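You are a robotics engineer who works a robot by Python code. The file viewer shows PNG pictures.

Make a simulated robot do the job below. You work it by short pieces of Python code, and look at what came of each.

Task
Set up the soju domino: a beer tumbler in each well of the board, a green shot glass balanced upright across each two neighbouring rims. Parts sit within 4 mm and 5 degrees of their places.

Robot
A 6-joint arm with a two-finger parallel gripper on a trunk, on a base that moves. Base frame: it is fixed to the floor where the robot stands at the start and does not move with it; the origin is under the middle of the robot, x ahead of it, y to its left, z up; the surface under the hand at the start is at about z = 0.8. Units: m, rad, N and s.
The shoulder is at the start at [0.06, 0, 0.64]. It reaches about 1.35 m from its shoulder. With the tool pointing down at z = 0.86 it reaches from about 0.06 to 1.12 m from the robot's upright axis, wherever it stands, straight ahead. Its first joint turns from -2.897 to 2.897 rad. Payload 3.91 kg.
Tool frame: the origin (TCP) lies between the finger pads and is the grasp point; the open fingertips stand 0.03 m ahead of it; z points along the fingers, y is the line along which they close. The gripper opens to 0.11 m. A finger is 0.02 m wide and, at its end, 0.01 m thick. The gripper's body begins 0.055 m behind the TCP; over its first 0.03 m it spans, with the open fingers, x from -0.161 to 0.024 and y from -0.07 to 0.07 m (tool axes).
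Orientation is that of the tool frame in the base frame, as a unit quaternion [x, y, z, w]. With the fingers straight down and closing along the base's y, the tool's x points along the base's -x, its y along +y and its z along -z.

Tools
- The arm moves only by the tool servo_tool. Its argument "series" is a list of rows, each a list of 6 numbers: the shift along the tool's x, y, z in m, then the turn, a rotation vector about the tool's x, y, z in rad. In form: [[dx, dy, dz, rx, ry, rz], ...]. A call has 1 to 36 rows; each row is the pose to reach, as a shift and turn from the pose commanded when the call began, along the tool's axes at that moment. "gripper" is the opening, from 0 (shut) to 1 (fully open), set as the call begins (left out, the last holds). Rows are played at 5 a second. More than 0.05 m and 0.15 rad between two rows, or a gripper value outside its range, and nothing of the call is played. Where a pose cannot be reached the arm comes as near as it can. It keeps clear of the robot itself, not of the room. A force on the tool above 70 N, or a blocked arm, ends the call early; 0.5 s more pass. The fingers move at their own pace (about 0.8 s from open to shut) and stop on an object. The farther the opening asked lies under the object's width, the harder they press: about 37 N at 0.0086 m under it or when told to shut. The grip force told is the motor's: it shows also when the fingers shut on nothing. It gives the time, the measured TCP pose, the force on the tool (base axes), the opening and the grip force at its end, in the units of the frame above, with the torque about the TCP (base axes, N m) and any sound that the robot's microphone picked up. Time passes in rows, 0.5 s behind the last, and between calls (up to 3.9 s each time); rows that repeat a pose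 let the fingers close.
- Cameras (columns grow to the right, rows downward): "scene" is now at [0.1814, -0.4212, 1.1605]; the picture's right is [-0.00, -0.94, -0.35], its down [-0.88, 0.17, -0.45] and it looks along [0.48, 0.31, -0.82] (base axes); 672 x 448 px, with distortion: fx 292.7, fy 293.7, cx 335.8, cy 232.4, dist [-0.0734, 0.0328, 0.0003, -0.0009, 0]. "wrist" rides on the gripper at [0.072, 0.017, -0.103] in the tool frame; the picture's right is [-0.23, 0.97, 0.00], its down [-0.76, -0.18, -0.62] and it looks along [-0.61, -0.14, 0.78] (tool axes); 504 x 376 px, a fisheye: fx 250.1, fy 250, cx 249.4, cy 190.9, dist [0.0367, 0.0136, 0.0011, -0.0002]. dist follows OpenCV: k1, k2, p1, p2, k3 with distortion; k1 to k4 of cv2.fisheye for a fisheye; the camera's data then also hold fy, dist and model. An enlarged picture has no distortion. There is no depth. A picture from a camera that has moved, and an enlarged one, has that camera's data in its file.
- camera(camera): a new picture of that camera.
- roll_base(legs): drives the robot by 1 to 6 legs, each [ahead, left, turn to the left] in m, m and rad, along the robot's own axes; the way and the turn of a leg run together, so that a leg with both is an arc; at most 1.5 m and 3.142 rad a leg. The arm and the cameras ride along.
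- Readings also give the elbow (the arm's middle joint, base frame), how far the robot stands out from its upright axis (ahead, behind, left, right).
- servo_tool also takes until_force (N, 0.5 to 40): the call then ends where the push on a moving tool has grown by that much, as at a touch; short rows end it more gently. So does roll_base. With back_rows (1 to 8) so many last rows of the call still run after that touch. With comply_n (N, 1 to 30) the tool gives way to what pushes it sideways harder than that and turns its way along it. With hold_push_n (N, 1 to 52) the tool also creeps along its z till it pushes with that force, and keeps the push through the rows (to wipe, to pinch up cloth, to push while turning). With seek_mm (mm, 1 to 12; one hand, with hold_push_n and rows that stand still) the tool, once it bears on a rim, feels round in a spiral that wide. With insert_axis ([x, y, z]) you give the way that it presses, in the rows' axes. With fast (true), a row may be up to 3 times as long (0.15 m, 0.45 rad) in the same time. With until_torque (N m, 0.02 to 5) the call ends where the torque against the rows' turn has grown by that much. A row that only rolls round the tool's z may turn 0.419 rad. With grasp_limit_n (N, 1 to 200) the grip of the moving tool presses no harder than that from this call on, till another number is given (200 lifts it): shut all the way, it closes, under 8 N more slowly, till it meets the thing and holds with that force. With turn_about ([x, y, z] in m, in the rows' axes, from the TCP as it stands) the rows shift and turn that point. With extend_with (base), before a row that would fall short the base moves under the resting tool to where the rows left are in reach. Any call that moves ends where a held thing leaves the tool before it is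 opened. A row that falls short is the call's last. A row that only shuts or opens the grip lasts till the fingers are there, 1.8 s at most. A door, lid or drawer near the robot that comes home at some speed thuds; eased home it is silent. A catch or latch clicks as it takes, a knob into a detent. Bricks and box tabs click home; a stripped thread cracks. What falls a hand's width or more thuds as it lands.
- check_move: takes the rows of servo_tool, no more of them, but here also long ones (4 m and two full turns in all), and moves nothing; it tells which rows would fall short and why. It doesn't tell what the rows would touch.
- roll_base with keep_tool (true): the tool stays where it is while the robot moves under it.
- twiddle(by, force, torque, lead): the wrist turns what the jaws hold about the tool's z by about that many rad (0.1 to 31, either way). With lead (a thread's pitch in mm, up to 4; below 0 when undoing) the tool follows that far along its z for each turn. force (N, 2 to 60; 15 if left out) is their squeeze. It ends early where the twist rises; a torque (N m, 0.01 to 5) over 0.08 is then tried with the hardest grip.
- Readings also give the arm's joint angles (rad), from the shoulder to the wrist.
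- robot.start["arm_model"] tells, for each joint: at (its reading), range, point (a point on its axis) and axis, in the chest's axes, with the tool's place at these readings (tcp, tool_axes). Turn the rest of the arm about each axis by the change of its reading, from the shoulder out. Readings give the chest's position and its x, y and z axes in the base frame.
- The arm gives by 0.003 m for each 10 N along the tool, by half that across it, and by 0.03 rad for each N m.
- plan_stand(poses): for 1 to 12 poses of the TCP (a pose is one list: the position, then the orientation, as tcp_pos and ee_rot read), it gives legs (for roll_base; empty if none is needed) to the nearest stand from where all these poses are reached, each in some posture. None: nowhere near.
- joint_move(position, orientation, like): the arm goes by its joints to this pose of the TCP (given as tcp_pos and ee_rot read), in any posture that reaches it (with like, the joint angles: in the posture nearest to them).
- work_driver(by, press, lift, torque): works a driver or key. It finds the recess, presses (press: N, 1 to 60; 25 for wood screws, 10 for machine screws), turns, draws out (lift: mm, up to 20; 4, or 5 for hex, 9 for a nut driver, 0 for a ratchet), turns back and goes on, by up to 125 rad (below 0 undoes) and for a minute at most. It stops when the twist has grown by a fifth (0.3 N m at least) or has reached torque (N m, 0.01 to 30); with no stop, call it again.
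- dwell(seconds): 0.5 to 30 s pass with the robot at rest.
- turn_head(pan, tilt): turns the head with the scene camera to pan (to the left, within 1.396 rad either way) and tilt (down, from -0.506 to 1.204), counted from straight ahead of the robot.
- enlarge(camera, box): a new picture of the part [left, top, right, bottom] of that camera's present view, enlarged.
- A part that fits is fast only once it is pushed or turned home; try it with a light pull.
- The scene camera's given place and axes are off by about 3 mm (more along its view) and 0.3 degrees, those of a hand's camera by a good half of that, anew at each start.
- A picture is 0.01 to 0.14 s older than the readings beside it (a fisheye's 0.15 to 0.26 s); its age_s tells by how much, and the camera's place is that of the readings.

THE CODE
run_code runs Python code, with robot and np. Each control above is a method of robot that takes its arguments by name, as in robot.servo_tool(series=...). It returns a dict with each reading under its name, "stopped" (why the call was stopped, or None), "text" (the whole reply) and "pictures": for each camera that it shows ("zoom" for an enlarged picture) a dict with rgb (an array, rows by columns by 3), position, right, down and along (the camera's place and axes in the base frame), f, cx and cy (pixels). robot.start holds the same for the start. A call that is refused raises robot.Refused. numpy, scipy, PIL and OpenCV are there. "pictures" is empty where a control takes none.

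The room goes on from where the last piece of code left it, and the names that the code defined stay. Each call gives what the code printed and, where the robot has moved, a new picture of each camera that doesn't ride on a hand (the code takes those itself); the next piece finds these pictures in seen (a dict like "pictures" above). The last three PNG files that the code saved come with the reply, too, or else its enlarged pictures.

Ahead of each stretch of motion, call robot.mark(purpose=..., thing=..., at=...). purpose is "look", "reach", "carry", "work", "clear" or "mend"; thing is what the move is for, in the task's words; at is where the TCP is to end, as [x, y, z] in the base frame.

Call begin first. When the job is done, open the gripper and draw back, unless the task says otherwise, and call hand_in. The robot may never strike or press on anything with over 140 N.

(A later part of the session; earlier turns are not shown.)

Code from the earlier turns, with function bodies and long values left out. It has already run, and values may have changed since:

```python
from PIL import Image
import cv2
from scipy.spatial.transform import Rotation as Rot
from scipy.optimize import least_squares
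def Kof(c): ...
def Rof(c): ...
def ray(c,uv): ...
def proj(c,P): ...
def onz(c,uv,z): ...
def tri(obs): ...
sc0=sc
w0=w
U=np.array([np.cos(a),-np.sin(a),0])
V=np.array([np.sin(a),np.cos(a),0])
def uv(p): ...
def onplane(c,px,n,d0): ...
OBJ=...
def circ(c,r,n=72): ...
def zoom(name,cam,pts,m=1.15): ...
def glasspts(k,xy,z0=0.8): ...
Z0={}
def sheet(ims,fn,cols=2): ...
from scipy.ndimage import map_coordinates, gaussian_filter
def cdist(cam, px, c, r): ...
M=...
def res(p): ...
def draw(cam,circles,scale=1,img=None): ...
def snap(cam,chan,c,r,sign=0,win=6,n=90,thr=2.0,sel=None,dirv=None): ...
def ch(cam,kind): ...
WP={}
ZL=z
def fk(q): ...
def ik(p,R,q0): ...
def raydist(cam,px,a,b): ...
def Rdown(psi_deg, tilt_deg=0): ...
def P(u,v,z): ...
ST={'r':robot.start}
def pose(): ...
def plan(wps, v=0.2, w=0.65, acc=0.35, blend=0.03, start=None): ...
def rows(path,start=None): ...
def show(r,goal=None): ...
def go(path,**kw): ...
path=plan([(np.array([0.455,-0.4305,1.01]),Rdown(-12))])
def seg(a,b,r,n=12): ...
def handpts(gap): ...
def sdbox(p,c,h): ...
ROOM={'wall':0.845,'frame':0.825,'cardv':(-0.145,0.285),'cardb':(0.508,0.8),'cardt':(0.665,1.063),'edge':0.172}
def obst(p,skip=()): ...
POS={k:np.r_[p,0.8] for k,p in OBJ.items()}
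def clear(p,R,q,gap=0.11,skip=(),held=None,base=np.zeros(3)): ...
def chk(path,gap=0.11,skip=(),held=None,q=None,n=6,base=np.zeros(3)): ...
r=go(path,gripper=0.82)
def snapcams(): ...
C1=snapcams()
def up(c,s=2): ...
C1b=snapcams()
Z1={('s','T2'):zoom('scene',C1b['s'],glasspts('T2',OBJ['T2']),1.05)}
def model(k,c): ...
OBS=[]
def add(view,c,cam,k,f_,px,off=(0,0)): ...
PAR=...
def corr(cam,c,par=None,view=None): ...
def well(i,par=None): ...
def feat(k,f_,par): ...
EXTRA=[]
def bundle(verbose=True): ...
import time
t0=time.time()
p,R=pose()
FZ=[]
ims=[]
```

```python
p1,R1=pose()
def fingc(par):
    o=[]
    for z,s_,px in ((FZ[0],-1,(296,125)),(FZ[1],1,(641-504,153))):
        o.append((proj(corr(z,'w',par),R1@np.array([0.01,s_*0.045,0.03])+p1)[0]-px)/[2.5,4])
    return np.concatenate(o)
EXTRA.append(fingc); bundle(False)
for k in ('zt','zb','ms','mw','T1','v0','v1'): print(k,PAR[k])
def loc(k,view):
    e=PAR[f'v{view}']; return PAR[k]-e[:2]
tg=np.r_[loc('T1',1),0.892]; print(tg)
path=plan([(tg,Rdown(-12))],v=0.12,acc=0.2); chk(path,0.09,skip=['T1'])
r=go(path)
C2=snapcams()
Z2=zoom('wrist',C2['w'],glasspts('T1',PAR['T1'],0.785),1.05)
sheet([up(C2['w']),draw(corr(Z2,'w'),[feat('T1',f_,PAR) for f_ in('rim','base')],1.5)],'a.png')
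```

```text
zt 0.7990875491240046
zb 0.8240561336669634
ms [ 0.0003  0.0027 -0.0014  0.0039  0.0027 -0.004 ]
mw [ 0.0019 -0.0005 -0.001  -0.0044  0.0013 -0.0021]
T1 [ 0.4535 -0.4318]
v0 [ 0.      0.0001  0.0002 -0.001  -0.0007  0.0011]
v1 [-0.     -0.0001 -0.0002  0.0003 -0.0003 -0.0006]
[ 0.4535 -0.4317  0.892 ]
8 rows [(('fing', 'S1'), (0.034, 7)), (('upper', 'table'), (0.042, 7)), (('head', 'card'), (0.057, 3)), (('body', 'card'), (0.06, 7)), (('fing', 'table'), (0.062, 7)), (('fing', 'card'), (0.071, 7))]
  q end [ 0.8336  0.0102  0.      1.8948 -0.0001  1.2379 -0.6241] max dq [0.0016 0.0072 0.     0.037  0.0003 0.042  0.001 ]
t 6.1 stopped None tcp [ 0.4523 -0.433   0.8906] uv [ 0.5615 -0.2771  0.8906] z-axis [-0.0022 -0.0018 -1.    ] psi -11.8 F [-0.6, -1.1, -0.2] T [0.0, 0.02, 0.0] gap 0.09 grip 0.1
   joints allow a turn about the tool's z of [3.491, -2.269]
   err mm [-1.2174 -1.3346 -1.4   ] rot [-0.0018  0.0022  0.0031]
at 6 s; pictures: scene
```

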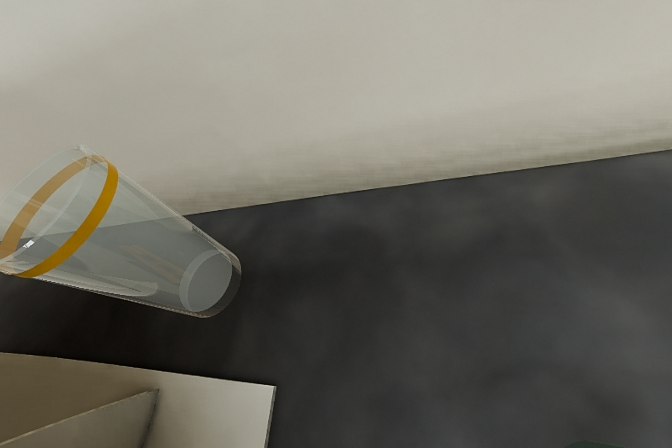

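View /workdir/runs/start0/a.png

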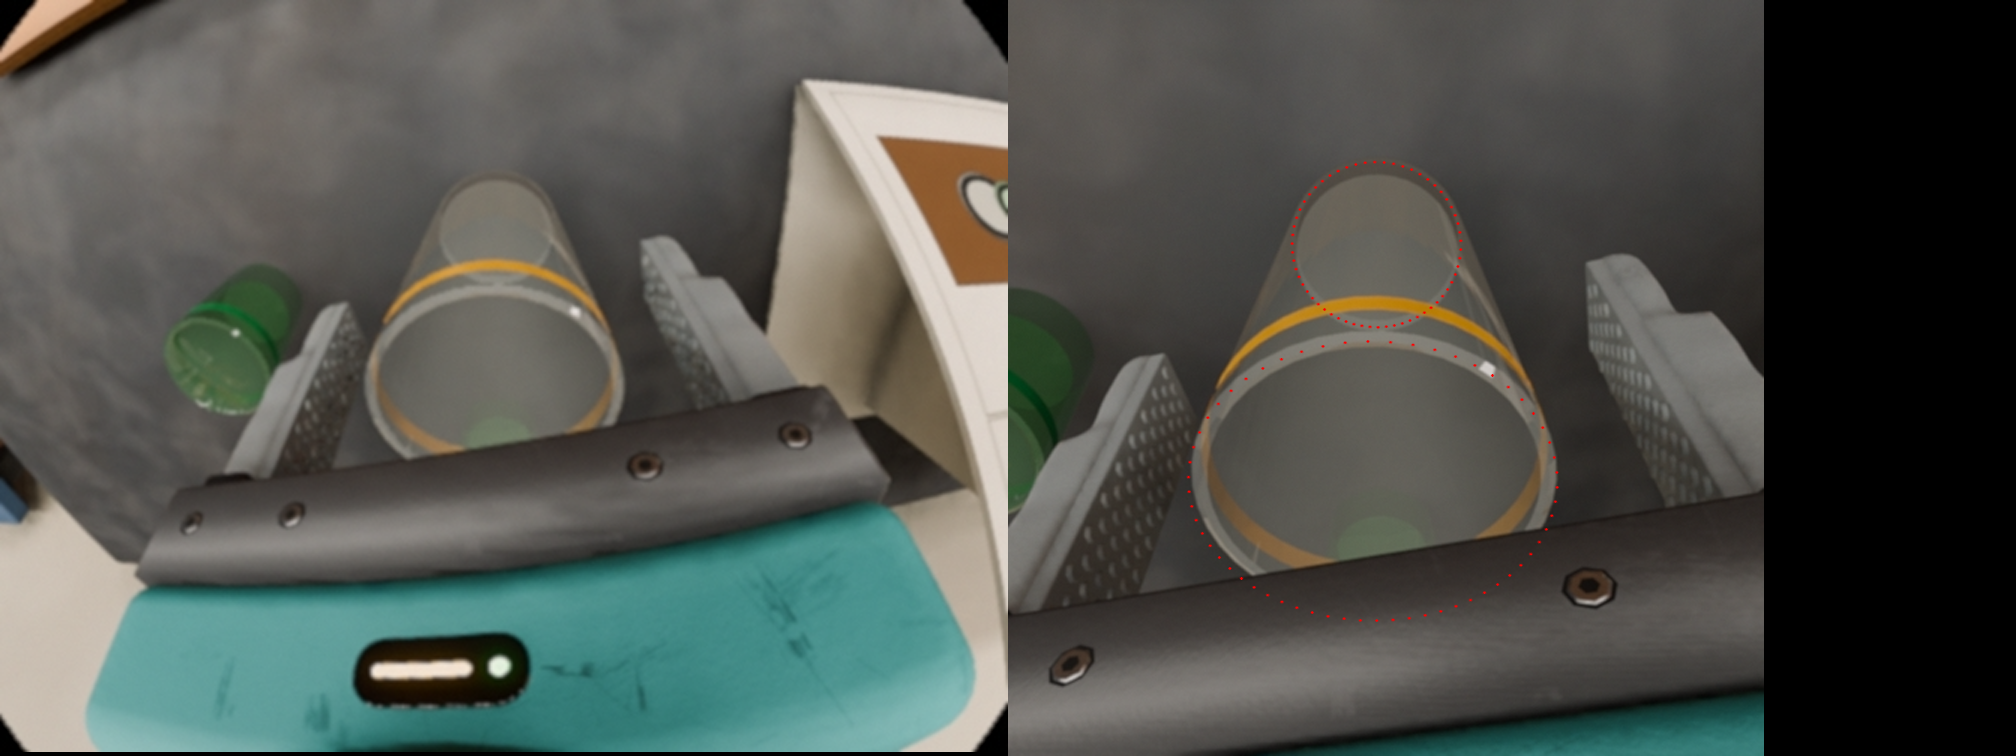

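```python
def refine(cam,px,c,r,kind='l',sign=-1,win=2.5,thr=0.8,near=45):
    # fit a free circle to hand points, then snap to edges near them
    p=least_squares(lambda p:cdist(cam,px,[p[0],p[1],c[2]],p[2]),[c[0],c[1],r],x_scale=0.001).x
    out=snap(cam,ch(cam,kind),[p[0],p[1],c[2]],p[2],sign=sign,win=win,thr=thr,n=48,sel=lambda P_,q:np.linalg.norm(px-q,axis=1).min()<near)
    return out
f15=lambda L:(np.array(L,float)-[1008,0]+0.5)/1.5-0.5
add(2,'w',Z2,'T1','rim',f15([(1191,465),(1205,415),(1245,370),(1305,340),(1370,331),(1440,338),(1500,366),(1542,412),(1556,465),(1547,510),(1205,522),(1235,560)]))
add(2,'w',Z2,'T1','base',f15([(1310,192),(1340,168),(1378,160),(1415,168),(1443,190)]))
Z2s=zoom('scene',C2['s'],glasspts('T2',PAR['T2']),1.0)
Z2b=zoom('wrist',C2['w'],glasspts('S1',PAR['S1']),1.05)
for o in OBS:
    if o[4]=='rim':
        n=refine(o[2],o[5],*feat(o[3],o[4],PAR))
        print(o[0],o[1],o[3],len(o[5]),len(n))
        if len(n)>=24: o[5]=n[::2]
def cdist(cam,px,c,r):
    # exact first-order pixel distance for pinhole pictures
    px=np.array(px,float); R=np.stack([cam['right'],cam['down'],cam['along']],1)
    K=np.array([[cam['f'],0,cam['cx']],[0,cam['f'],cam['cy']],[0,0,1.]])
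    H=K@R.T@np.c_[[1,0,0],[0,1,0],np.array(c)-cam['position']]; Hi=np.linalg.inv(H)
    h=np.c_[px,np.ones(len(px))]@Hi.T; xy=h[:,:2]/h[:,2:]; rr=np.linalg.norm(xy,axis=1); n=xy/rr[:,None]
    g=(n@Hi[:2,:2]-rr[:,None]*Hi[2,:2])/h[:,2:]
    return (rr-r)/np.linalg.norm(g,axis=1)
VS=[.0008,.0008,.0008,.0017,.0017,.0017]
def bundle(verbose=True,it=8):
    for o in OBS: PAR.setdefault(f'v{o[0]}',np.zeros(6))
    keys=list(PAR); sz=[np.size(PAR[k]) for k in keys]
    def un(x):
        d={};i=0
        for k,n in zip(keys,sz): d[k]=x[i] if n==1 else x[i:i+n]; i+=n
        return d
    def rs(x):
        par=un(x); o=[cdist(corr(cam,c,par,view),px,*feat(k,f_,par))/1.2 for view,c,cam,k,f_,px in OBS]
        pr=[e(par) for e in EXTRA]+[par['ms']/[.003,.003,.005,.005,.005,.005],par['mw']/[.0017,.0017,.003,.003,.003,.003]]+[par[k]/VS for k in keys if k[0]=='v']
        return o,np.concatenate(pr)
    def fl(x): o,pr=rs(x); return np.concatenate(o+[pr])
    x=np.concatenate([np.ravel(PAR[k]) for k in keys]).astype(float)
    for _ in range(it):
        o,pr=rs(x); r0=np.concatenate(o+[pr]); no=len(r0)-len(pr)
        J=np.stack([(fl(x+1e-6*e)-r0)/1e-6 for e in np.eye(len(x))],1)
        wt=np.ones(len(r0)); wt[:no]=1/np.sqrt(1+(r0[:no]/1.5)**2)
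        A=J.T@(J*wt[:,None])+np.eye(len(x))*1e-2; dx=-np.linalg.solve(A,J.T@(wt*r0)); x=x+dx
        if np.abs(dx).max()<3e-5: break
    PAR.update(un(x)); sd=un(np.sqrt(np.diag(np.linalg.inv(A))))
    if verbose:
        for k in keys: print(k,np.round(PAR[k],4),'+-',np.round(np.array(sd[k])*1000,1))
        print([(o[0],o[1],o[3],o[4],round(float(np.sqrt((e**2).mean())),1)) for o,e in zip(OBS,rs(x)[0]) if np.sqrt((e**2).mean())>0.8],[e(PAR) for e in EXTRA])
bundle()
p2,R2=pose(); print('T1 in tool',R2.T@(np.r_[PAR['T1'],PAR['zt']]-PAR['v2'][:3]-p2))
def dr(z,c,view,ks,s=1): return draw(corr(z,c,None,view),[feat(k,f_,PAR) for k in ks for f_ in (('top',) if k[0]=='W' else ('rim','base'))],s)
sheet([dr(Z2,'w',2,['T1']),dr(Z2s,'s',2,['T2']),dr(Z2b,'w',2,['S1']),dr(Z0['s','T4'],'s',0,['T4'])],'a.png')
```

```text
0 s T1 13 48
0 s T3 12 48
0 w T3 11 46
0 s S1 13 31
0 s S3 12 37
0 w S3 8 14
1 s T2 15 43
1 w T1 12 48
1 w S1 12 32
1 w S2 12 48
0 s S2 12 47
0 s T2 10 27
0 s T4 12 34
2 w T1 12 32
zt 0.7983 +- 1.1
zb 0.8226 +- 1.3
Th 0.1102 +- 0.3
Tr 0.0301 +- 0.1
Tb 0.0243 +- 0.1
Sh 0.0544 +- 0.3
Sr 0.024 +- 0.1
Sb 0.0198 +- 0.1
Wr 0.0267 +- 0.1
pitch 0.063 +- 0.2
ba 1.2858 +- 1.9
B [ 0.2576 -0.4161] +- [0.7 0.6]
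ms [ 0.0004  0.0026 -0.0011  0.0037  0.003  -0.0021] +- [0.6 0.6 0.8 1.4 1.5 1.8]
mw [ 0.002  -0.0002 -0.001  -0.0022  0.0008 -0.0009] +- [0.3 0.5 0.8 1.3 1.5 1.6]
T1 [ 0.4533 -0.4316] +- [0.8 0.6]
T2 [ 0.6995 -0.3061] +- [1.2 1. ]
T3 [ 0.2413 -0.0129] +- [1.1 1.2]
T4 [0.3653 0.2561] +- [1.6 1.9]
S1 [ 0.4359 -0.5459] +- [0.8 0.7]
S2 [ 0.5564 -0.478 ] +- [1.  0.8]
S3 [ 0.2834 -0.1342] +- [0.9 0.9]
v0 [-0.0005  0.0001 -0.0004 -0.0004 -0.0016  0.0013] +- [0.8 0.7 0.6 1.2 1.2 1.2]
v1 [ 0.0001  0.0002 -0.0007 -0.0003 -0.0003 -0.001 ] +- [0.6 0.6 0.5 1.2 1.2 1.3]
v2 [ 0.0004 -0.0003  0.0011  0.      0.0008 -0.    ] +- [0.6 0.6 0.6 1.5 1.5 1.7]
[(0, 's', 'T1', 'base', 1.1), (0, 's', 'S3', 'base', 1.1), (0, 'w', 'S3', 'rim', 1.9), (1, 's', 'T2', 'base', 1.3), (1, 'w', 'T1', 'base', 1.2), (1, 'w', 'S2', 'base', 1.0)] [array([ 0.0045, -0.1819,  0.1467, -0.001 ])]
T1 in tool [-0.0004  0.002   0.0934]
at 6 s; pictures: a.png
```

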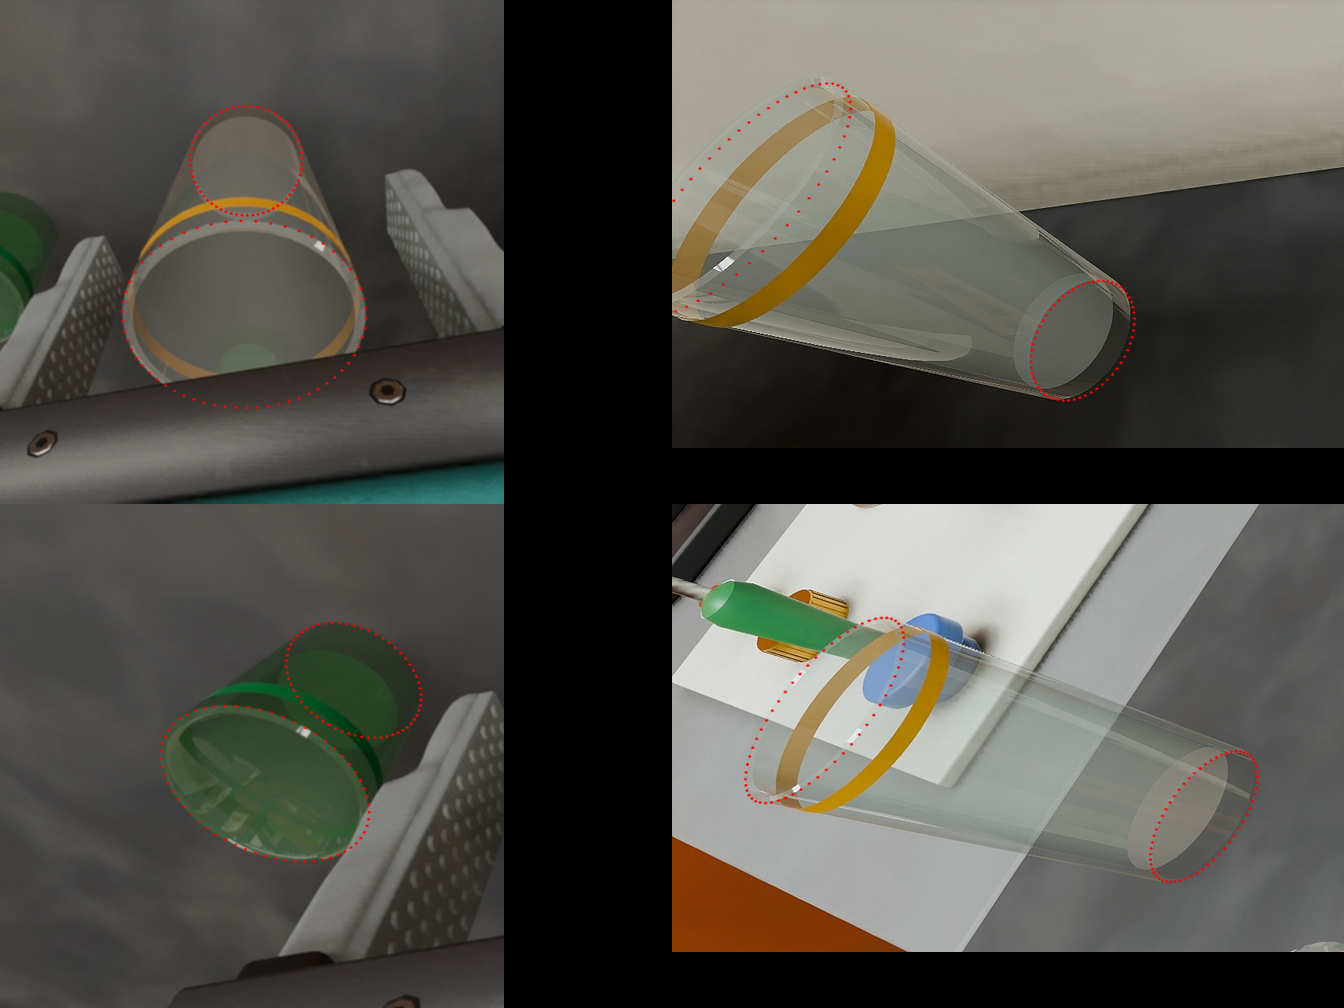

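```python
def addrim(view,c,cam,k,px,off=(0,0)):
    px=np.array(px,float)-off; n=refine(cam,px,*feat(k,'rim',PAR)); add(view,c,cam,k,'rim',n[::2] if len(n)>=24 else px)
addrim(2,'s',Z2s,'T2',[(680,183),(720,137),(770,96),(812,77),(836,83),(842,112),(825,160),(785,215),(735,265),(690,303)],(672,0))
add(2,'s',Z2s,'T2','base',[(1128,292),(1134,320),(1124,358),(1100,388),(1068,401)],(672,0))
addrim(2,'w',Z2b,'S1',proj(corr(Z2b,'w',None,2),circ(*feat('S1','rim',PAR),12)))
bundle(False); print({k:np.round(PAR[k],4) for k in('zt','zb','pitch','B','T1','T2','ms','mw','v0','v1','v2')})
robot.mark(purpose='reach',thing='beer tumbler',at=[0.4533,-0.4316,0.891])
r=robot.servo_tool(series=[[0,0.0015,0,0,0,0]],gripper=0.0,grasp_limit_n=20); show(r)
heldT=np.r_[circ([0,0,0.093],0.0245,12),circ([0,0,0.04],0.028,12),circ([0,0,-0.017],0.03,12)]
for k in OBJ: POS[k]=np.r_[PAR[k],PAR['zt']]
ROOM.update(wall=0.865,frame=0.855)
PSI=np.degrees(PAR['ba']); p,R=pose(); w3=well(3)
path=plan([(p+[0,0,0.065],R),(np.r_[w3[:2],0.95],Rdown(PSI))],blend=0.04); chk(path,0.06,skip=['T1'],held=heldT)
print(robot.check_move(series=rows(path))['text'])
Image.fromarray(up(robot.camera(camera='wrist')['pictures']['wrist'])).save('a.png')
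```

```text
{'zt': np.float64(0.7982), 'zb': np.float64(0.8227), 'pitch': np.float64(0.063), 'B': array([ 0.2574, -0.416 ]), 'T1': array([ 0.453 , -0.4315]), 'T2': array([ 0.6988, -0.3064]), 'ms': array([ 0.0005,  0.0031, -0.0007,  0.0035,  0.0035, -0.002 ]), 'mw': array([ 0.0021, -0.    , -0.0009, -0.0008,  0.0003, -0.0015]), 'v0': array([-0.0002,  0.0001,  0.0002,  0.    , -0.0012,  0.0012]), 'v1': array([-0.0001,  0.0001, -0.0007,  0.0002, -0.0006, -0.001 ]), 'v2': array([ 0.0004, -0.0002,  0.0005, -0.0012,  0.0014,  0.    ])}
t 7.5 stopped None tcp [ 0.4533 -0.4315  0.8898] uv [ 0.562  -0.2753  0.8898] z-axis [ 0.0026  0.0058 -1.    ] psi -12.1 F [-0.8, -0.3, 0.4] T [-0.01, -0.05, 0.02] gap 0.0588 grip 14.4
   joints allow a turn about the tool's z of [3.491, -2.269]
16 rows [(('held', 'table'), (0.005, 0)), (('upper', 'table'), (0.042, 0)), (('head', 'card'), (0.046, 4)), (('fing', 'S1'), (0.053, 0)), (('body', 'card'), (0.061, 0)), (('held', 'S2'), (0.061, 0))]
  q end [ 1.173  -0.1765  0.      1.9723 -0.0005  1.3469 -2.4586] max dq [0.0316 0.018  0.     0.0423 0.0007 0.0574 0.1565]
every row is in reach
at 7 s; pictures: scene, a.png
```

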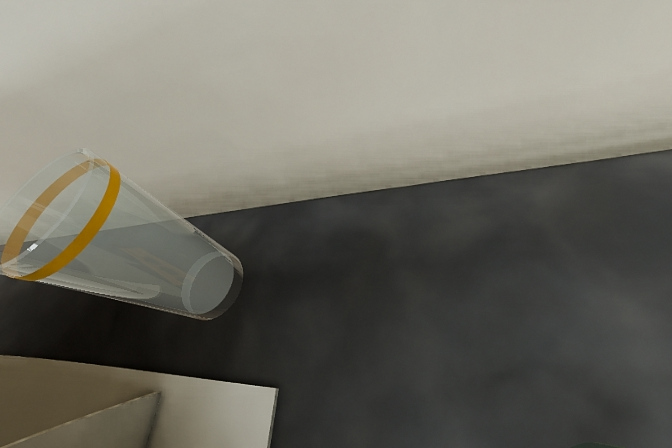

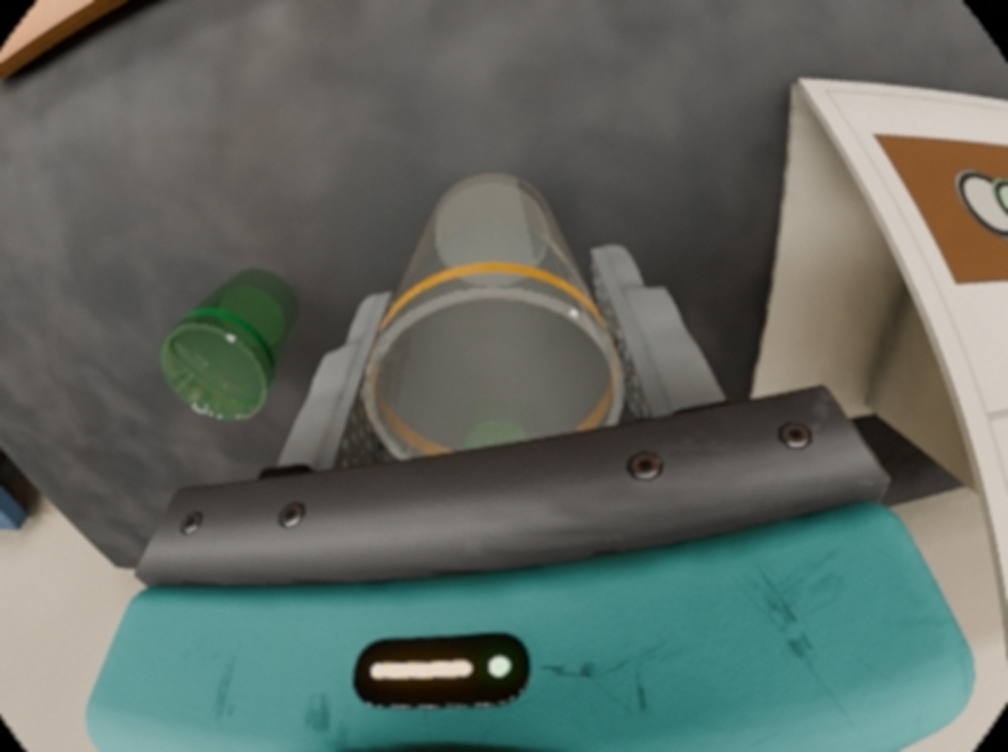

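```python
def compose(C,row): return C[0]+C[1]@np.array(row[:3]), C[1]@Rot.from_rotvec(row[3:]).as_matrix()
C=(np.array([0.455,-0.4305,1.01])+[0.0002,0.0015,0.0012],Rdown(-12))
C=compose(C,rows([(tg,Rdown(-12))],(p1,R1))[0]); C=compose(C,[0,0.0015,0,0,0,0]); ST['cmd']=C; LOG=[]
def mk(wps,**kw): return plan(wps,start=ST['cmd'],**kw)
def go(path,**kw):
    r=robot.servo_tool(series=rows(path,ST['cmd']),**kw); show(r,path[-1])
    ST['cmd']=path[-1] if r['stopped'] is None else pose()
    LOG.append((path[-1],pose())); return r
p,R=ST['cmd']
path=mk([(p+[0,0,0.065],Rdown(-12)),(np.r_[w3[:2],0.945],Rdown(PSI))],blend=0.04)
robot.mark(purpose='carry',thing='beer tumbler',at=[float(w3[0]),float(w3[1]),0.905])
r=go(path)
C3=snapcams()
Image.fromarray(up(C3['w'])).save('a.png')
```

```text
t 11.2 stopped None tcp [ 0.2489 -0.4449  0.9445] uv [ 0.3711 -0.3495  0.9445] z-axis [-0.0024  0.0032 -1.    ] psi 73.5 F [0.6, 0.0, -1.6] T [-0.01, -0.01, -0.02] gap 0.0588 grip 17.6
   joints allow a turn about the tool's z of [5.411, -0.524]
   err mm [ 0.3892  1.3066 -0.5   ] rot [ 0.0032  0.0024 -0.003 ]
at 11 s; pictures: scene, a.png
```

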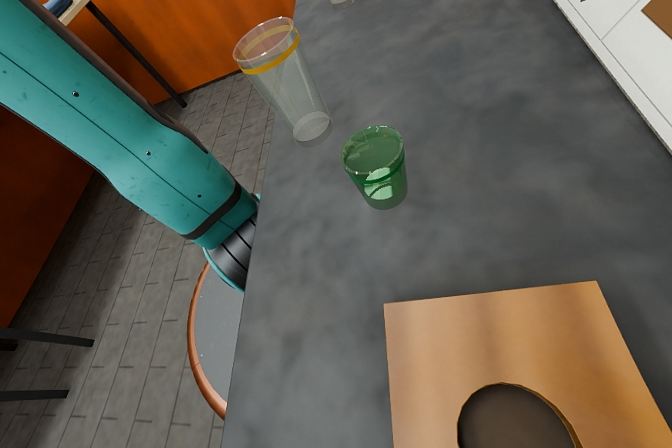

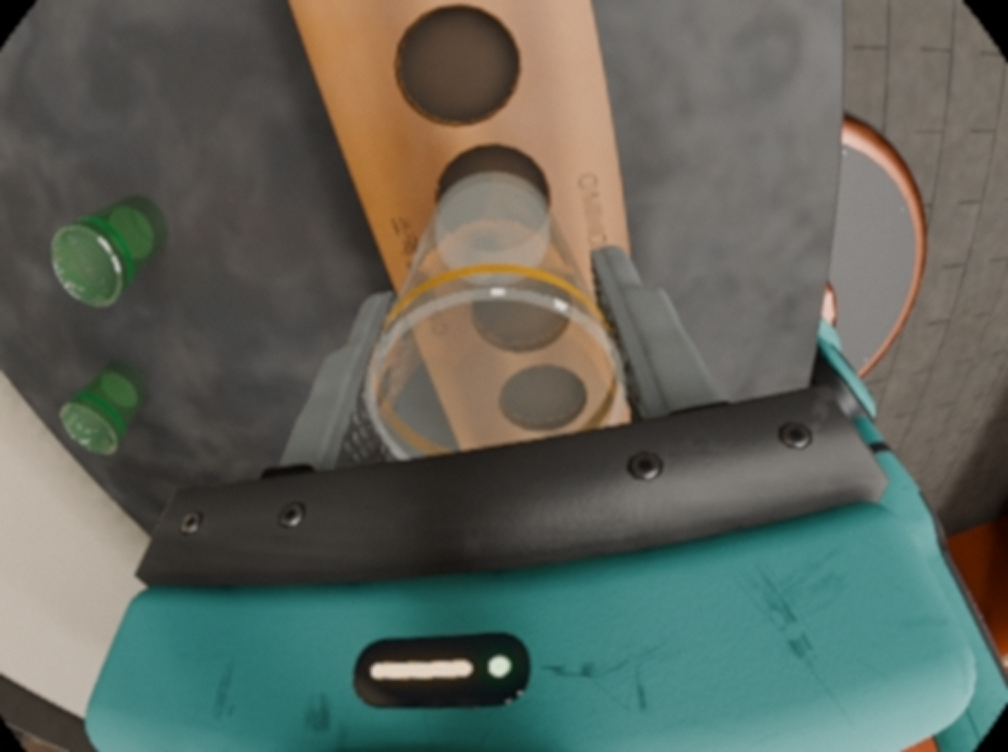

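```python
NM={'s':'scene','w':'wrist'}
def zm(C,c,k,m=1.1):
    pts=circ(well(int(k[1])),0.031) if k[0]=='W' else np.r_[circ(*feat(k,'rim',PAR)),circ(*feat(k,'base',PAR))]
    return zoom(NM[c],corr(C[c],c),pts,m if k[0]=='W' else m*1.12)
def autofit(z,c,k,f_,kind='l',sign=-1,wins=(10,4,2.5),thr=1.0,sel=None,view=None,n=48):
    cam=corr(z,c,None,view); c0,r=feat(k,f_,PAR); p=c0[:2].copy(); I=ch(z,kind)
    # coarse search for the shift with the strongest signed edge
    best=None
    for dx in np.arange(-0.004,0.00401,0.0004):
        for dy in np.arange(-0.004,0.00401,0.0004):
            cc=c0+[dx,dy,0]; Pc=circ(cc,r,n); q=proj(cam,Pc); t=np.roll(q,-1,0)-np.roll(q,1,0); nn=np.c_[t[:,1],-t[:,0]]; nn/=np.linalg.norm(nn,axis=1,keepdims=True); nn*=np.sign(((q-q.mean(0))*nn).sum(1))[:,None]
            a_=q+1.5*nn;b_=q-1.5*nn
            g=sign*(map_coordinates(I,a_.T[::-1],order=1,mode='nearest')-map_coordinates(I,b_.T[::-1],order=1,mode='nearest'))
            if sel is not None: g=g[[bool(sel(P_,q_)) for P_,q_ in zip(Pc,q)]]
            s_=np.clip(g,-10,10).sum()
            if best is None or s_>best[0]: best=(s_,cc[:2])
    p=np.r_[best[1],r]
    for win in wins[1:]:
        px=snap(cam,I,[p[0],p[1],c0[2]],p[2],sign=sign,win=win,thr=thr,n=n,sel=sel)
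        f=least_squares(lambda p:np.r_[cdist(cam,px,[p[0],p[1],c0[2]],p[2]),(p[2]-r)/0.0003],p,loss='cauchy',x_scale=0.001); p=f.x
    px=px[np.abs(f.fun[:-1])<1.2]
    print(c,k,f_,'shift mm',np.round((p-np.r_[c0[:2],r])*1000,2),len(px))
    return px
Z3={}
for c,k in [('s','T3'),('s','S3'),('s','W1'),('w','W4'),('w','W3'),('w','W1'),('w','S1'),('w','S2')]: Z3[c,k]=zm(C3,c,k)
for (c,k),z in Z3.items():
    if k[0]=='W': px=autofit(z,c,k,'top',sign=1,sel=(lambda P_,q:(P_-well(3))@V<-0.002) if k=='W3' else None); add(3,c,z,k,'top',px[::2] if len(px)>24 else px)
    else: px=autofit(z,c,k,'rim'); add(3,c,z,k,'rim',px[::2] if len(px)>24 else px)
bundle()
ims=[dr(z,c,3,[k]) for (c,k),z in Z3.items()]
sheet(ims[:4],'a.png');sheet(ims[4:],'b.png')
```

```text
s T3 rim shift mm [ 0.2  -2.39  0.08] 48
s S3 rim shift mm [ 0.16 -2.23 -0.13] 36
s W1 top shift mm [ 0.17 -1.85  0.  ] 22
w W4 top shift mm [-0.95 -1.83 -0.03] 46
w W3 top shift mm [-1.29 -1.68  0.04] 22
w W1 top shift mm [-2.19 -1.94 -0.02] 46
w S1 rim shift mm [-0.66 -0.29  0.02] 41
w S2 rim shift mm [-1.41  0.32  0.05] 46
zt 0.7978 +- 1.0
zb 0.8218 +- 1.0
Th 0.1105 +- 0.3
Tr 0.03 +- 0.1
Tb 0.0243 +- 0.1
Sh 0.0547 +- 0.2
Sr 0.024 +- 0.1
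Sb 0.0198 +- 0.1
Wr 0.0268 +- 0.1
pitch 0.0632 +- 0.1
ba 1.2846 +- 1.8
B [ 0.2576 -0.4158] +- [0.5 0.5]
ms [-0.0007  0.0028 -0.0001  0.0049  0.0068 -0.0013] +- [0.5 0.5 0.7 1.1 1.2 1.6]
mw [ 0.002   0.     -0.0004 -0.0011 -0.0002  0.0009] +- [0.3 0.4 0.7 1.  1.4 1.5]
T1 [ 0.4533 -0.4318] +- [0.7 0.5]
T2 [ 0.6997 -0.3061] +- [1.1 0.9]
T3 [ 0.2424 -0.0116] +- [1.  1.1]
T4 [0.3669 0.2573] +- [1.4 1.7]
S1 [ 0.4357 -0.5459] +- [0.7 0.6]
S2 [ 0.5562 -0.4782] +- [0.8 0.7]
S3 [ 0.2843 -0.1336] +- [0.8 0.8]
v0 [-0.0006 -0.0009  0.0003  0.0028 -0.0001  0.0022] +- [0.7 0.6 0.5 0.9 1.  1. ]
v1 [-0.0002 -0.     -0.0007  0.0001 -0.0004  0.0003] +- [0.5 0.5 0.4 1.  1.1 1. ]
v2 [ 0.0005 -0.0002  0.0005 -0.0021  0.0017  0.0004] +- [0.5 0.5 0.5 1.  1.3 1.2]
v3 [ 0.0003  0.0011 -0.      0.0014 -0.0027 -0.0039] +- [0.5 0.6 0.4 1.  1.  0.9]
[(0, 's', 'T1', 'base', 1.1), (0, 's', 'T3', 'base', 1.1), (0, 's', 'S3', 'base', 1.5), (0, 'w', 'S3', 'rim', 2.1), (1, 's', 'T2', 'rim', 0.8), (1, 's', 'T2', 'base', 1.2), (1, 'w', 'T1', 'base', 1.3), (1, 'w', 'S1', 'base', 0.8), (1, 'w', 'S2', 'base', 1.0), (0, 's', 'S2', 'base', 0.9), (0, 's', 'T2', 'base', 1.0), (0, 's', 'T4', 'base', 0.9), (0, 's', 'W1', 'top', 0.8), (0, 's', 'W2', 'top', 0.8), (2, 'w', 'T1', 'base', 0.9), (2, 's', 'T2', 'rim', 1.8), (2, 's', 'T2', 'base', 1.5), (3, 's', 'T3', 'rim', 1.0), (3, 's', 'S3', 'rim', 0.9)] [array([-0.1305, -0.2859,  0.7967, -0.5791])]
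at 11 s; pictures: a.png, b.png
```

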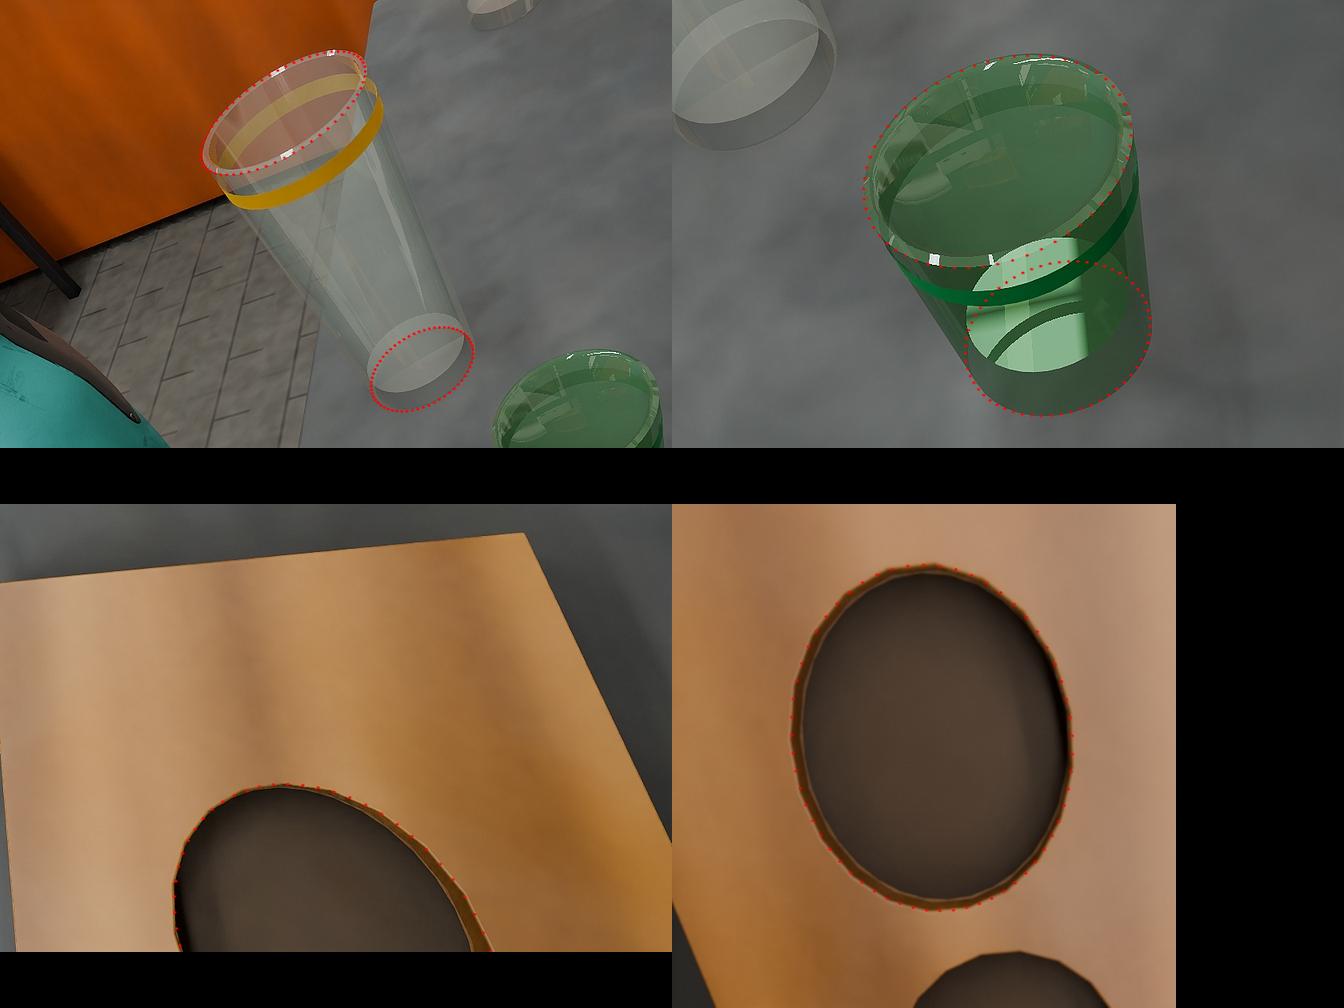

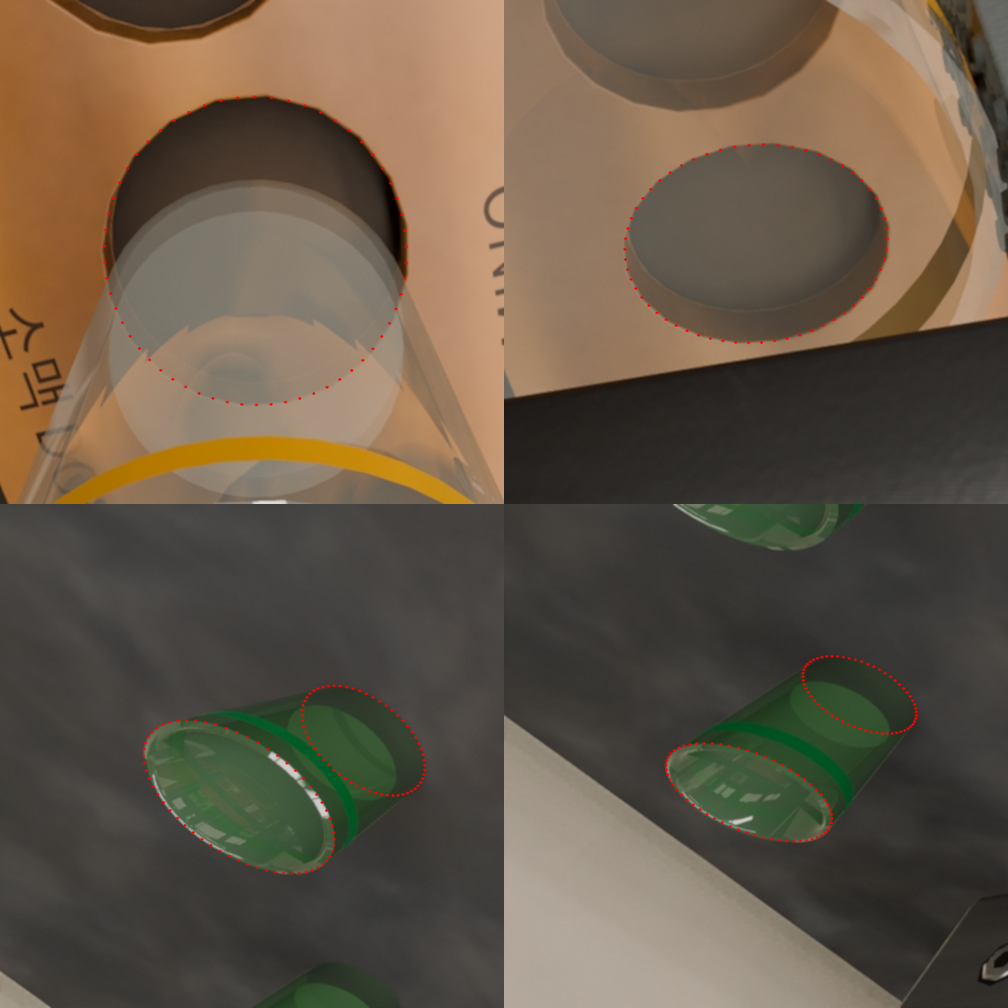

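```python
cam=corr(Z3['w','W1'],'w',None,3); px=np.array([(650,272),(690,302),(740,312),(800,300),(850,270)],float)-[504,0]
zf=least_squares(lambda z:cdist(cam,px,np.r_[well(1)[:2],z[0]],PAR['Wr']),[0.81],x_scale=0.001); print('floor',zf.x,zf.fun)
ZF=float(zf.x[0])
def toolcam(z,c,ps=None):
    p,R=pose() if ps is None else ps; cam=corr(z,c); o=dict(cam)
    o.update(position=R.T@(cam['position']-p),right=R.T@cam['right'],down=R.T@cam['down'],along=R.T@cam['along']); return o
tc=toolcam(Z3['w','W3'],'w'); px=np.array([(130,250),(180,198),(255,179),(330,198),(380,252)],float)
pb=least_squares(lambda p:cdist(tc,px,[p[0],p[1],0.0925],PAR['Tb']),[0,0],x_scale=0.001).x
px=snap(tc,ch(tc,'l'),[*pb,0.0925],PAR['Tb'],sign=-1,win=4,sel=lambda P_,q:q[1]<255)
f=least_squares(lambda p:cdist(tc,px,[p[0],p[1],0.0925],PAR['Tb']),pb,x_scale=0.001); pb=f.x; print('held base in tool',pb,np.std(f.fun),len(px))
def truepose(view):
    p,R=pose(); e=PAR[f'v{view}']; cw=robot.camera(camera='wrist')['pictures']['wrist']['position']; D=Rot.from_rotvec(e[3:]).as_matrix()
    return cw+e[:3]+D@(p-cw),D@R
pt,Rt=truepose(3); base=pt+Rt@np.r_[pb,0.0925]
print('true tcp',pt,'cmd',ST['cmd'][0],'base',base,'well',well(3),'diff mm',(well(3)-base)*1000)
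zr=zoom('wrist',C3['w'],np.r_[circ([0,0,-0.018],0.033),circ([0,0,0.01],0.033)]@Rt.T+pt,1.0); tr=toolcam(zr,'w')
px=snap(tr,ch(tr,'l'),[0,0,-0.018],0.03,sign=-1,win=9,sel=lambda P_,q:P_[0]>0.004)
f=least_squares(lambda p:cdist(tr,px,p,PAR['Tr']),[0,0,-0.018],x_scale=0.001,loss='cauchy'); print('rim in tool',f.x,np.median(np.abs(f.fun)))
sheet([draw(tc,[([*pb,0.0925],PAR['Tb'])]),draw(tr,[(f.x,PAR['Tr'])])],'a.png')
q=np.array(ST['r']['joint angles']);_,_,pts=fk(q)
print('upper arm',[tuple(map(float,raydist(corr(C3['s'],'s'),p,pts[1],pts[3]))) for p in [(240,183),(212,153),(180,125),(140,95),(100,55),(55,0),(200,248),(165,222),(118,190),(98,170),(50,138),(0,104)]])
print('table edge',uv(onz(corr(C3['s'],'s',None,3),[(224,440),(245,290),(274,120)],PAR['zt'])))
```

```text
floor [0.8117] [-2.433   1.4753  1.8046 -0.8867 -0.7235]
held base in tool [0.0007 0.    ] 1.0133906901614123 26
true tcp [ 0.2497 -0.4438  0.9446] cmd [ 0.2485 -0.4462  0.945 ] base [ 0.2495 -0.4441  0.8521] well [ 0.2487 -0.4461  0.8218] diff mm [ -0.8245  -2.0791 -30.3919]
rim in tool [-0.0012  0.0004 -0.0151] 1.1861257121971716
upper arm [(0.103, 0.054), (0.163, 0.056), (0.214, 0.053), (0.262, 0.045), (0.306, 0.047), (0.347, 0.054), (0.081, 0.056), (0.146, 0.052), (0.212, 0.051), (0.239, 0.045), (0.285, 0.045), (0.321, 0.044)]
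table edge [[ 0.179  -0.2356  0.7978]
 [ 0.177  -0.1206  0.7978]
 [ 0.1772  0.1053  0.7978]]
at 11 s; pictures: a.png
```

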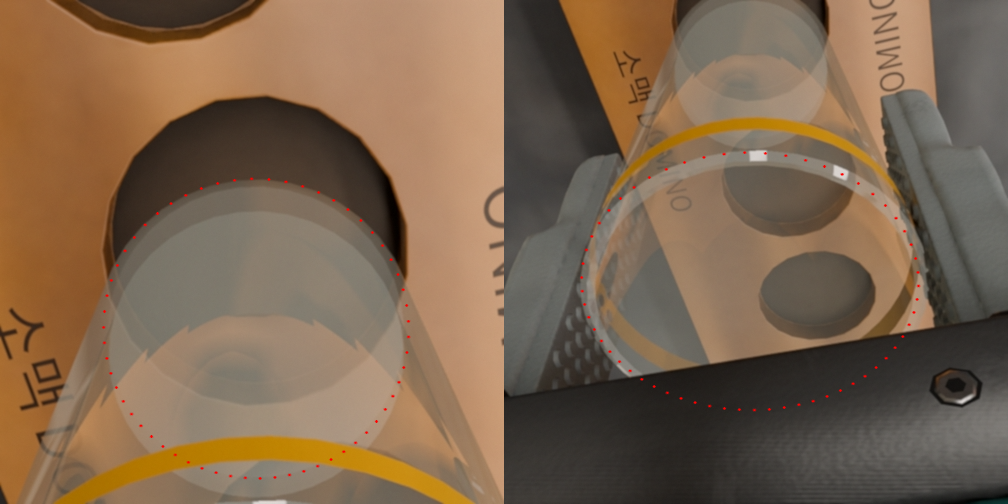

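```python
p,R=ST['cmd']
r=go(mk([(p+[-0.0004,-0.0011,-0.026],R)],v=0.06,acc=0.15))
C4=snapcams(); VIEW=4
Z4={}
for c,k in [('s','T3'),('s','W1'),('w','W4'),('w','W1'),('w','S1')]: Z4[c,k]=zm(C4,c,k)
for (c,k),z in Z4.items():
    px=autofit(z,c,k,'top',sign=1) if k[0]=='W' else autofit(z,c,k,'rim')
    add(4,c,z,k,'top' if k[0]=='W' else 'rim',px[::2] if len(px)>24 else px)
bundle(False); print({k:np.round(PAR[k],4) for k in('zt','zb','pitch','B','ms','mw','v3','v4')})
pt,Rt=truepose(4); base=pt+Rt@np.r_[pb,0.0925]; print('true tcp',pt,'cmd',ST['cmd'][0],'diff mm',(well(3)-base)*1000)
z=zm(C4,'w','W3'); sheet([z['rgb'],draw(corr(z,'w',None,4),[feat('W3','top',PAR),(base,PAR['Tb'])])],'a.png')
```

```text
t 12.3 stopped None tcp [ 0.2484 -0.4481  0.9184] uv [ 0.3716 -0.3527  0.9184] z-axis [-0.0024  0.0032 -1.    ] psi 73.4 F [-0.3, -0.5, -2.2] T [0.0, 0.0, -0.03] gap 0.0588 grip 18.0
   joints allow a turn about the tool's z of [5.411, -0.524]
   err mm [ 0.2892 -0.7934 -0.6   ] rot [ 0.0032  0.0024 -0.0042]
s T3 rim shift mm [-0.89 -1.89  0.29] 27
s W1 top shift mm [-0.84 -1.22  0.05] 21
w W4 top shift mm [-0.96 -1.79 -0.31] 45
w W1 top shift mm [-1.74 -4.26 -0.3 ] 24
w S1 rim shift mm [-3.61 -1.09 -0.27] 45
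{'zt': np.float64(0.7973), 'zb': np.float64(0.8197), 'pitch': np.float64(0.0634), 'B': array([ 0.2582, -0.416 ]), 'ms': array([-0.0005,  0.0027,  0.0006,  0.0061,  0.007 , -0.0025]), 'mw': array([ 0.002 ,  0.0001, -0.0002, -0.0009, -0.0007,  0.0005]), 'v3': array([ 0.0006,  0.0006, -0.0004,  0.0009, -0.0018, -0.0035]), 'v4': array([ 0.    ,  0.0011,  0.0005,  0.0003, -0.0049, -0.0004])}
true tcp [ 0.2489 -0.447   0.9192] cmd [ 0.2481 -0.4473  0.919 ] diff mm [ 0.2804  0.9093 -6.9795]
at 12 s; pictures: scene, a.png
```

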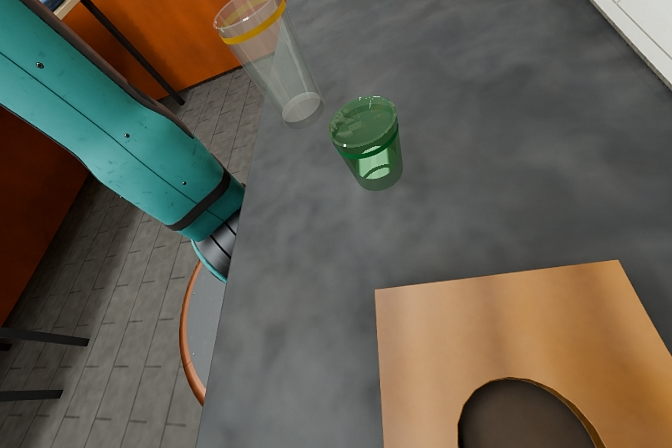

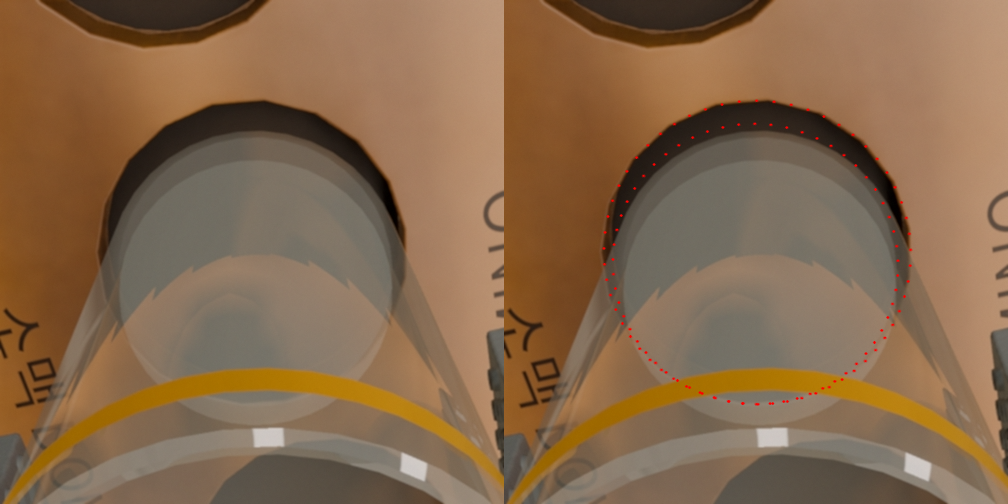

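```python
OBS[:]=[o for o in OBS if o[0]!=4]; PAR['v4']=np.zeros(6); bundle(False)
C4=snapcams(); print(C4['w']['position'],C4['w']['age_s'])
for c,k in [('s','S3'),('s','W1'),('w','W4'),('w','S1')]:
    z=zm(C4,c,k); px=autofit(z,c,k,'top',sign=1) if k[0]=='W' else autofit(z,c,k,'rim')
    add(4,c,z,k,'top' if k[0]=='W' else 'rim',px[::2] if len(px)>24 else px)
bundle(False); print({k:np.round(PAR[k],4) for k in('zt','zb','pitch','B','ms','mw','v3','v4')})
pt,Rt=truepose(4); base=pt+Rt@np.r_[pb,0.0925]; print('true tcp',pt,'cmd',ST['cmd'][0],'diff mm',(well(3)-base)*1000)
z=zm(C4,'w','W3'); sheet([z['rgb'],draw(corr(z,'w',None,4),[feat('W3','top',PAR),(base,PAR['Tb'])])],'a.png')
```

```text
[ 0.2105 -0.5128  1.0206] 0.187
s S3 rim shift mm [-1.19 -1.21 -0.13] 24
s W1 top shift mm [-0.84 -1.22  0.05] 21
w W4 top shift mm [-0.95 -1.78 -0.31] 46
w S1 rim shift mm [-3.61 -1.08 -0.27] 45
{'zt': np.float64(0.7967), 'zb': np.float64(0.8211), 'pitch': np.float64(0.0632), 'B': array([ 0.2575, -0.4162]), 'ms': array([-0.0004,  0.003 ,  0.0006,  0.0049,  0.007 , -0.0009]), 'mw': array([ 0.0021,  0.0003, -0.0001,  0.0002, -0.001 ,  0.0003]), 'v3': array([ 0.0004,  0.0006, -0.    ,  0.0017, -0.0007, -0.0038]), 'v4': array([-0.0001,  0.0012,  0.0001, -0.001 , -0.0042, -0.001 ])}
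true tcp [ 0.2488 -0.4471  0.9186] cmd [ 0.2481 -0.4473  0.919 ] diff mm [-0.1627  1.02   -4.9466]
at 12 s; pictures: a.png
```

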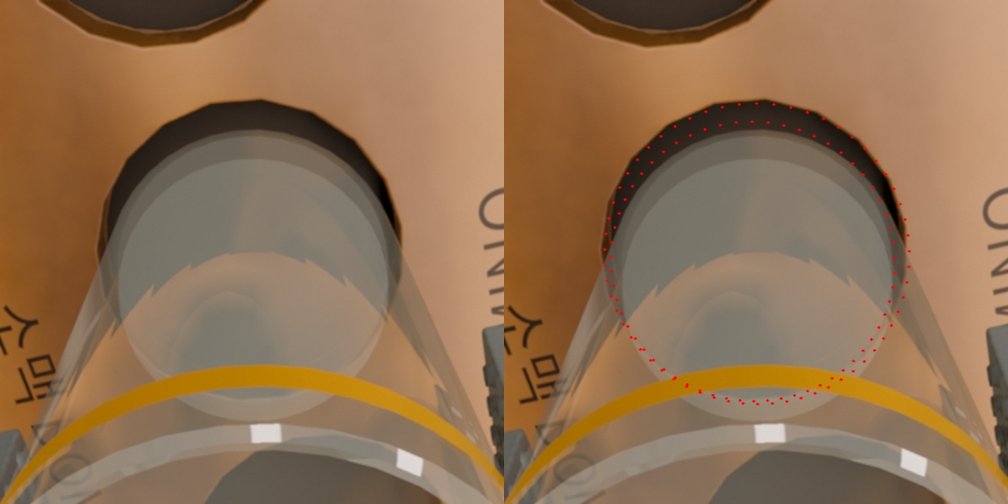

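```python
p0_=(np.array(robot.start['tcp_pos']),Rot.from_quat(robot.start['ee_rot']).as_matrix())
for Cc,ps in (({'s':sc0,'w':w0},p0_),(C1b,(p1,R1)),(C2,(p2,R2)),(C3,LOG[0][1]),(C4,LOG[1][1])):
    print([ (ps[1].T@(Cc[c]['position']-ps[0]),Rot.from_matrix(ps[1].T@Rof(Cc[c])).as_rotvec()) for c in 'ws'])
tc=toolcam(z,'w'); I=ch(tc,'l')
px=snap(tc,I,[-0.0007,0,0.0925],PAR['Tb'],sign=-1,win=5,sel=lambda P_,q:q[1]<215)
f=least_squares(lambda p:cdist(tc,px,[p[0],p[1],0.0925],PAR['Tb']),pb,x_scale=0.001); print('base',f.x,np.std(f.fun))
px=snap(tc,I,[0,0,0.098],PAR['Wr'],sign=1,win=8,sel=lambda P_,q:q[1]<215)
f=least_squares(lambda p:cdist(tc,px,p,PAR['Wr']),[0,0,0.098],x_scale=0.001); print('well',f.x,np.std(f.fun))
a_=C3['w']['rgb'][60:240,160:340]; b_=C4['w']['rgb'][60:240,160:340]
sheet([cv2.resize(x,None,fx=4,fy=4,interpolation=cv2.INTER_CUBIC) for x in (a_,b_)],'a.png')
```

```text
[(array([ 0.0728,  0.0166, -0.1036]), array([-0.4817, -0.6009,  1.726 ])), (array([-0.1507,  0.0239, -0.067 ]), array([ 0.1126, -0.6539, -1.4299]))]
[(array([ 0.0718,  0.0152, -0.1024]), array([-0.4776, -0.6014,  1.7246])), (array([-0.1504,  0.0227, -0.0658]), array([ 0.1138, -0.651 , -1.429 ]))]
[(array([ 0.0728,  0.0178, -0.1034]), array([-0.4795, -0.6022,  1.7268])), (array([-0.1499,  0.0239, -0.0669]), array([ 0.114 , -0.6523, -1.4288]))]
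[(array([ 0.074 ,  0.0176, -0.1035]), array([-0.4782, -0.6033,  1.7228])), (array([-0.1494,  0.024 , -0.0671]), array([ 0.1157, -0.6515, -1.431 ]))]
[(array([ 0.0726,  0.0182, -0.1023]), array([-0.4777, -0.6032,  1.7224])), (array([-0.1511,  0.025 , -0.0669]), array([ 0.1157, -0.6519, -1.4313]))]
base [-0.0005  0.0004] 0.8898421739849381
well [0.0002 0.     0.0982] 0.6652240810976605
at 12 s; pictures: a.png
```

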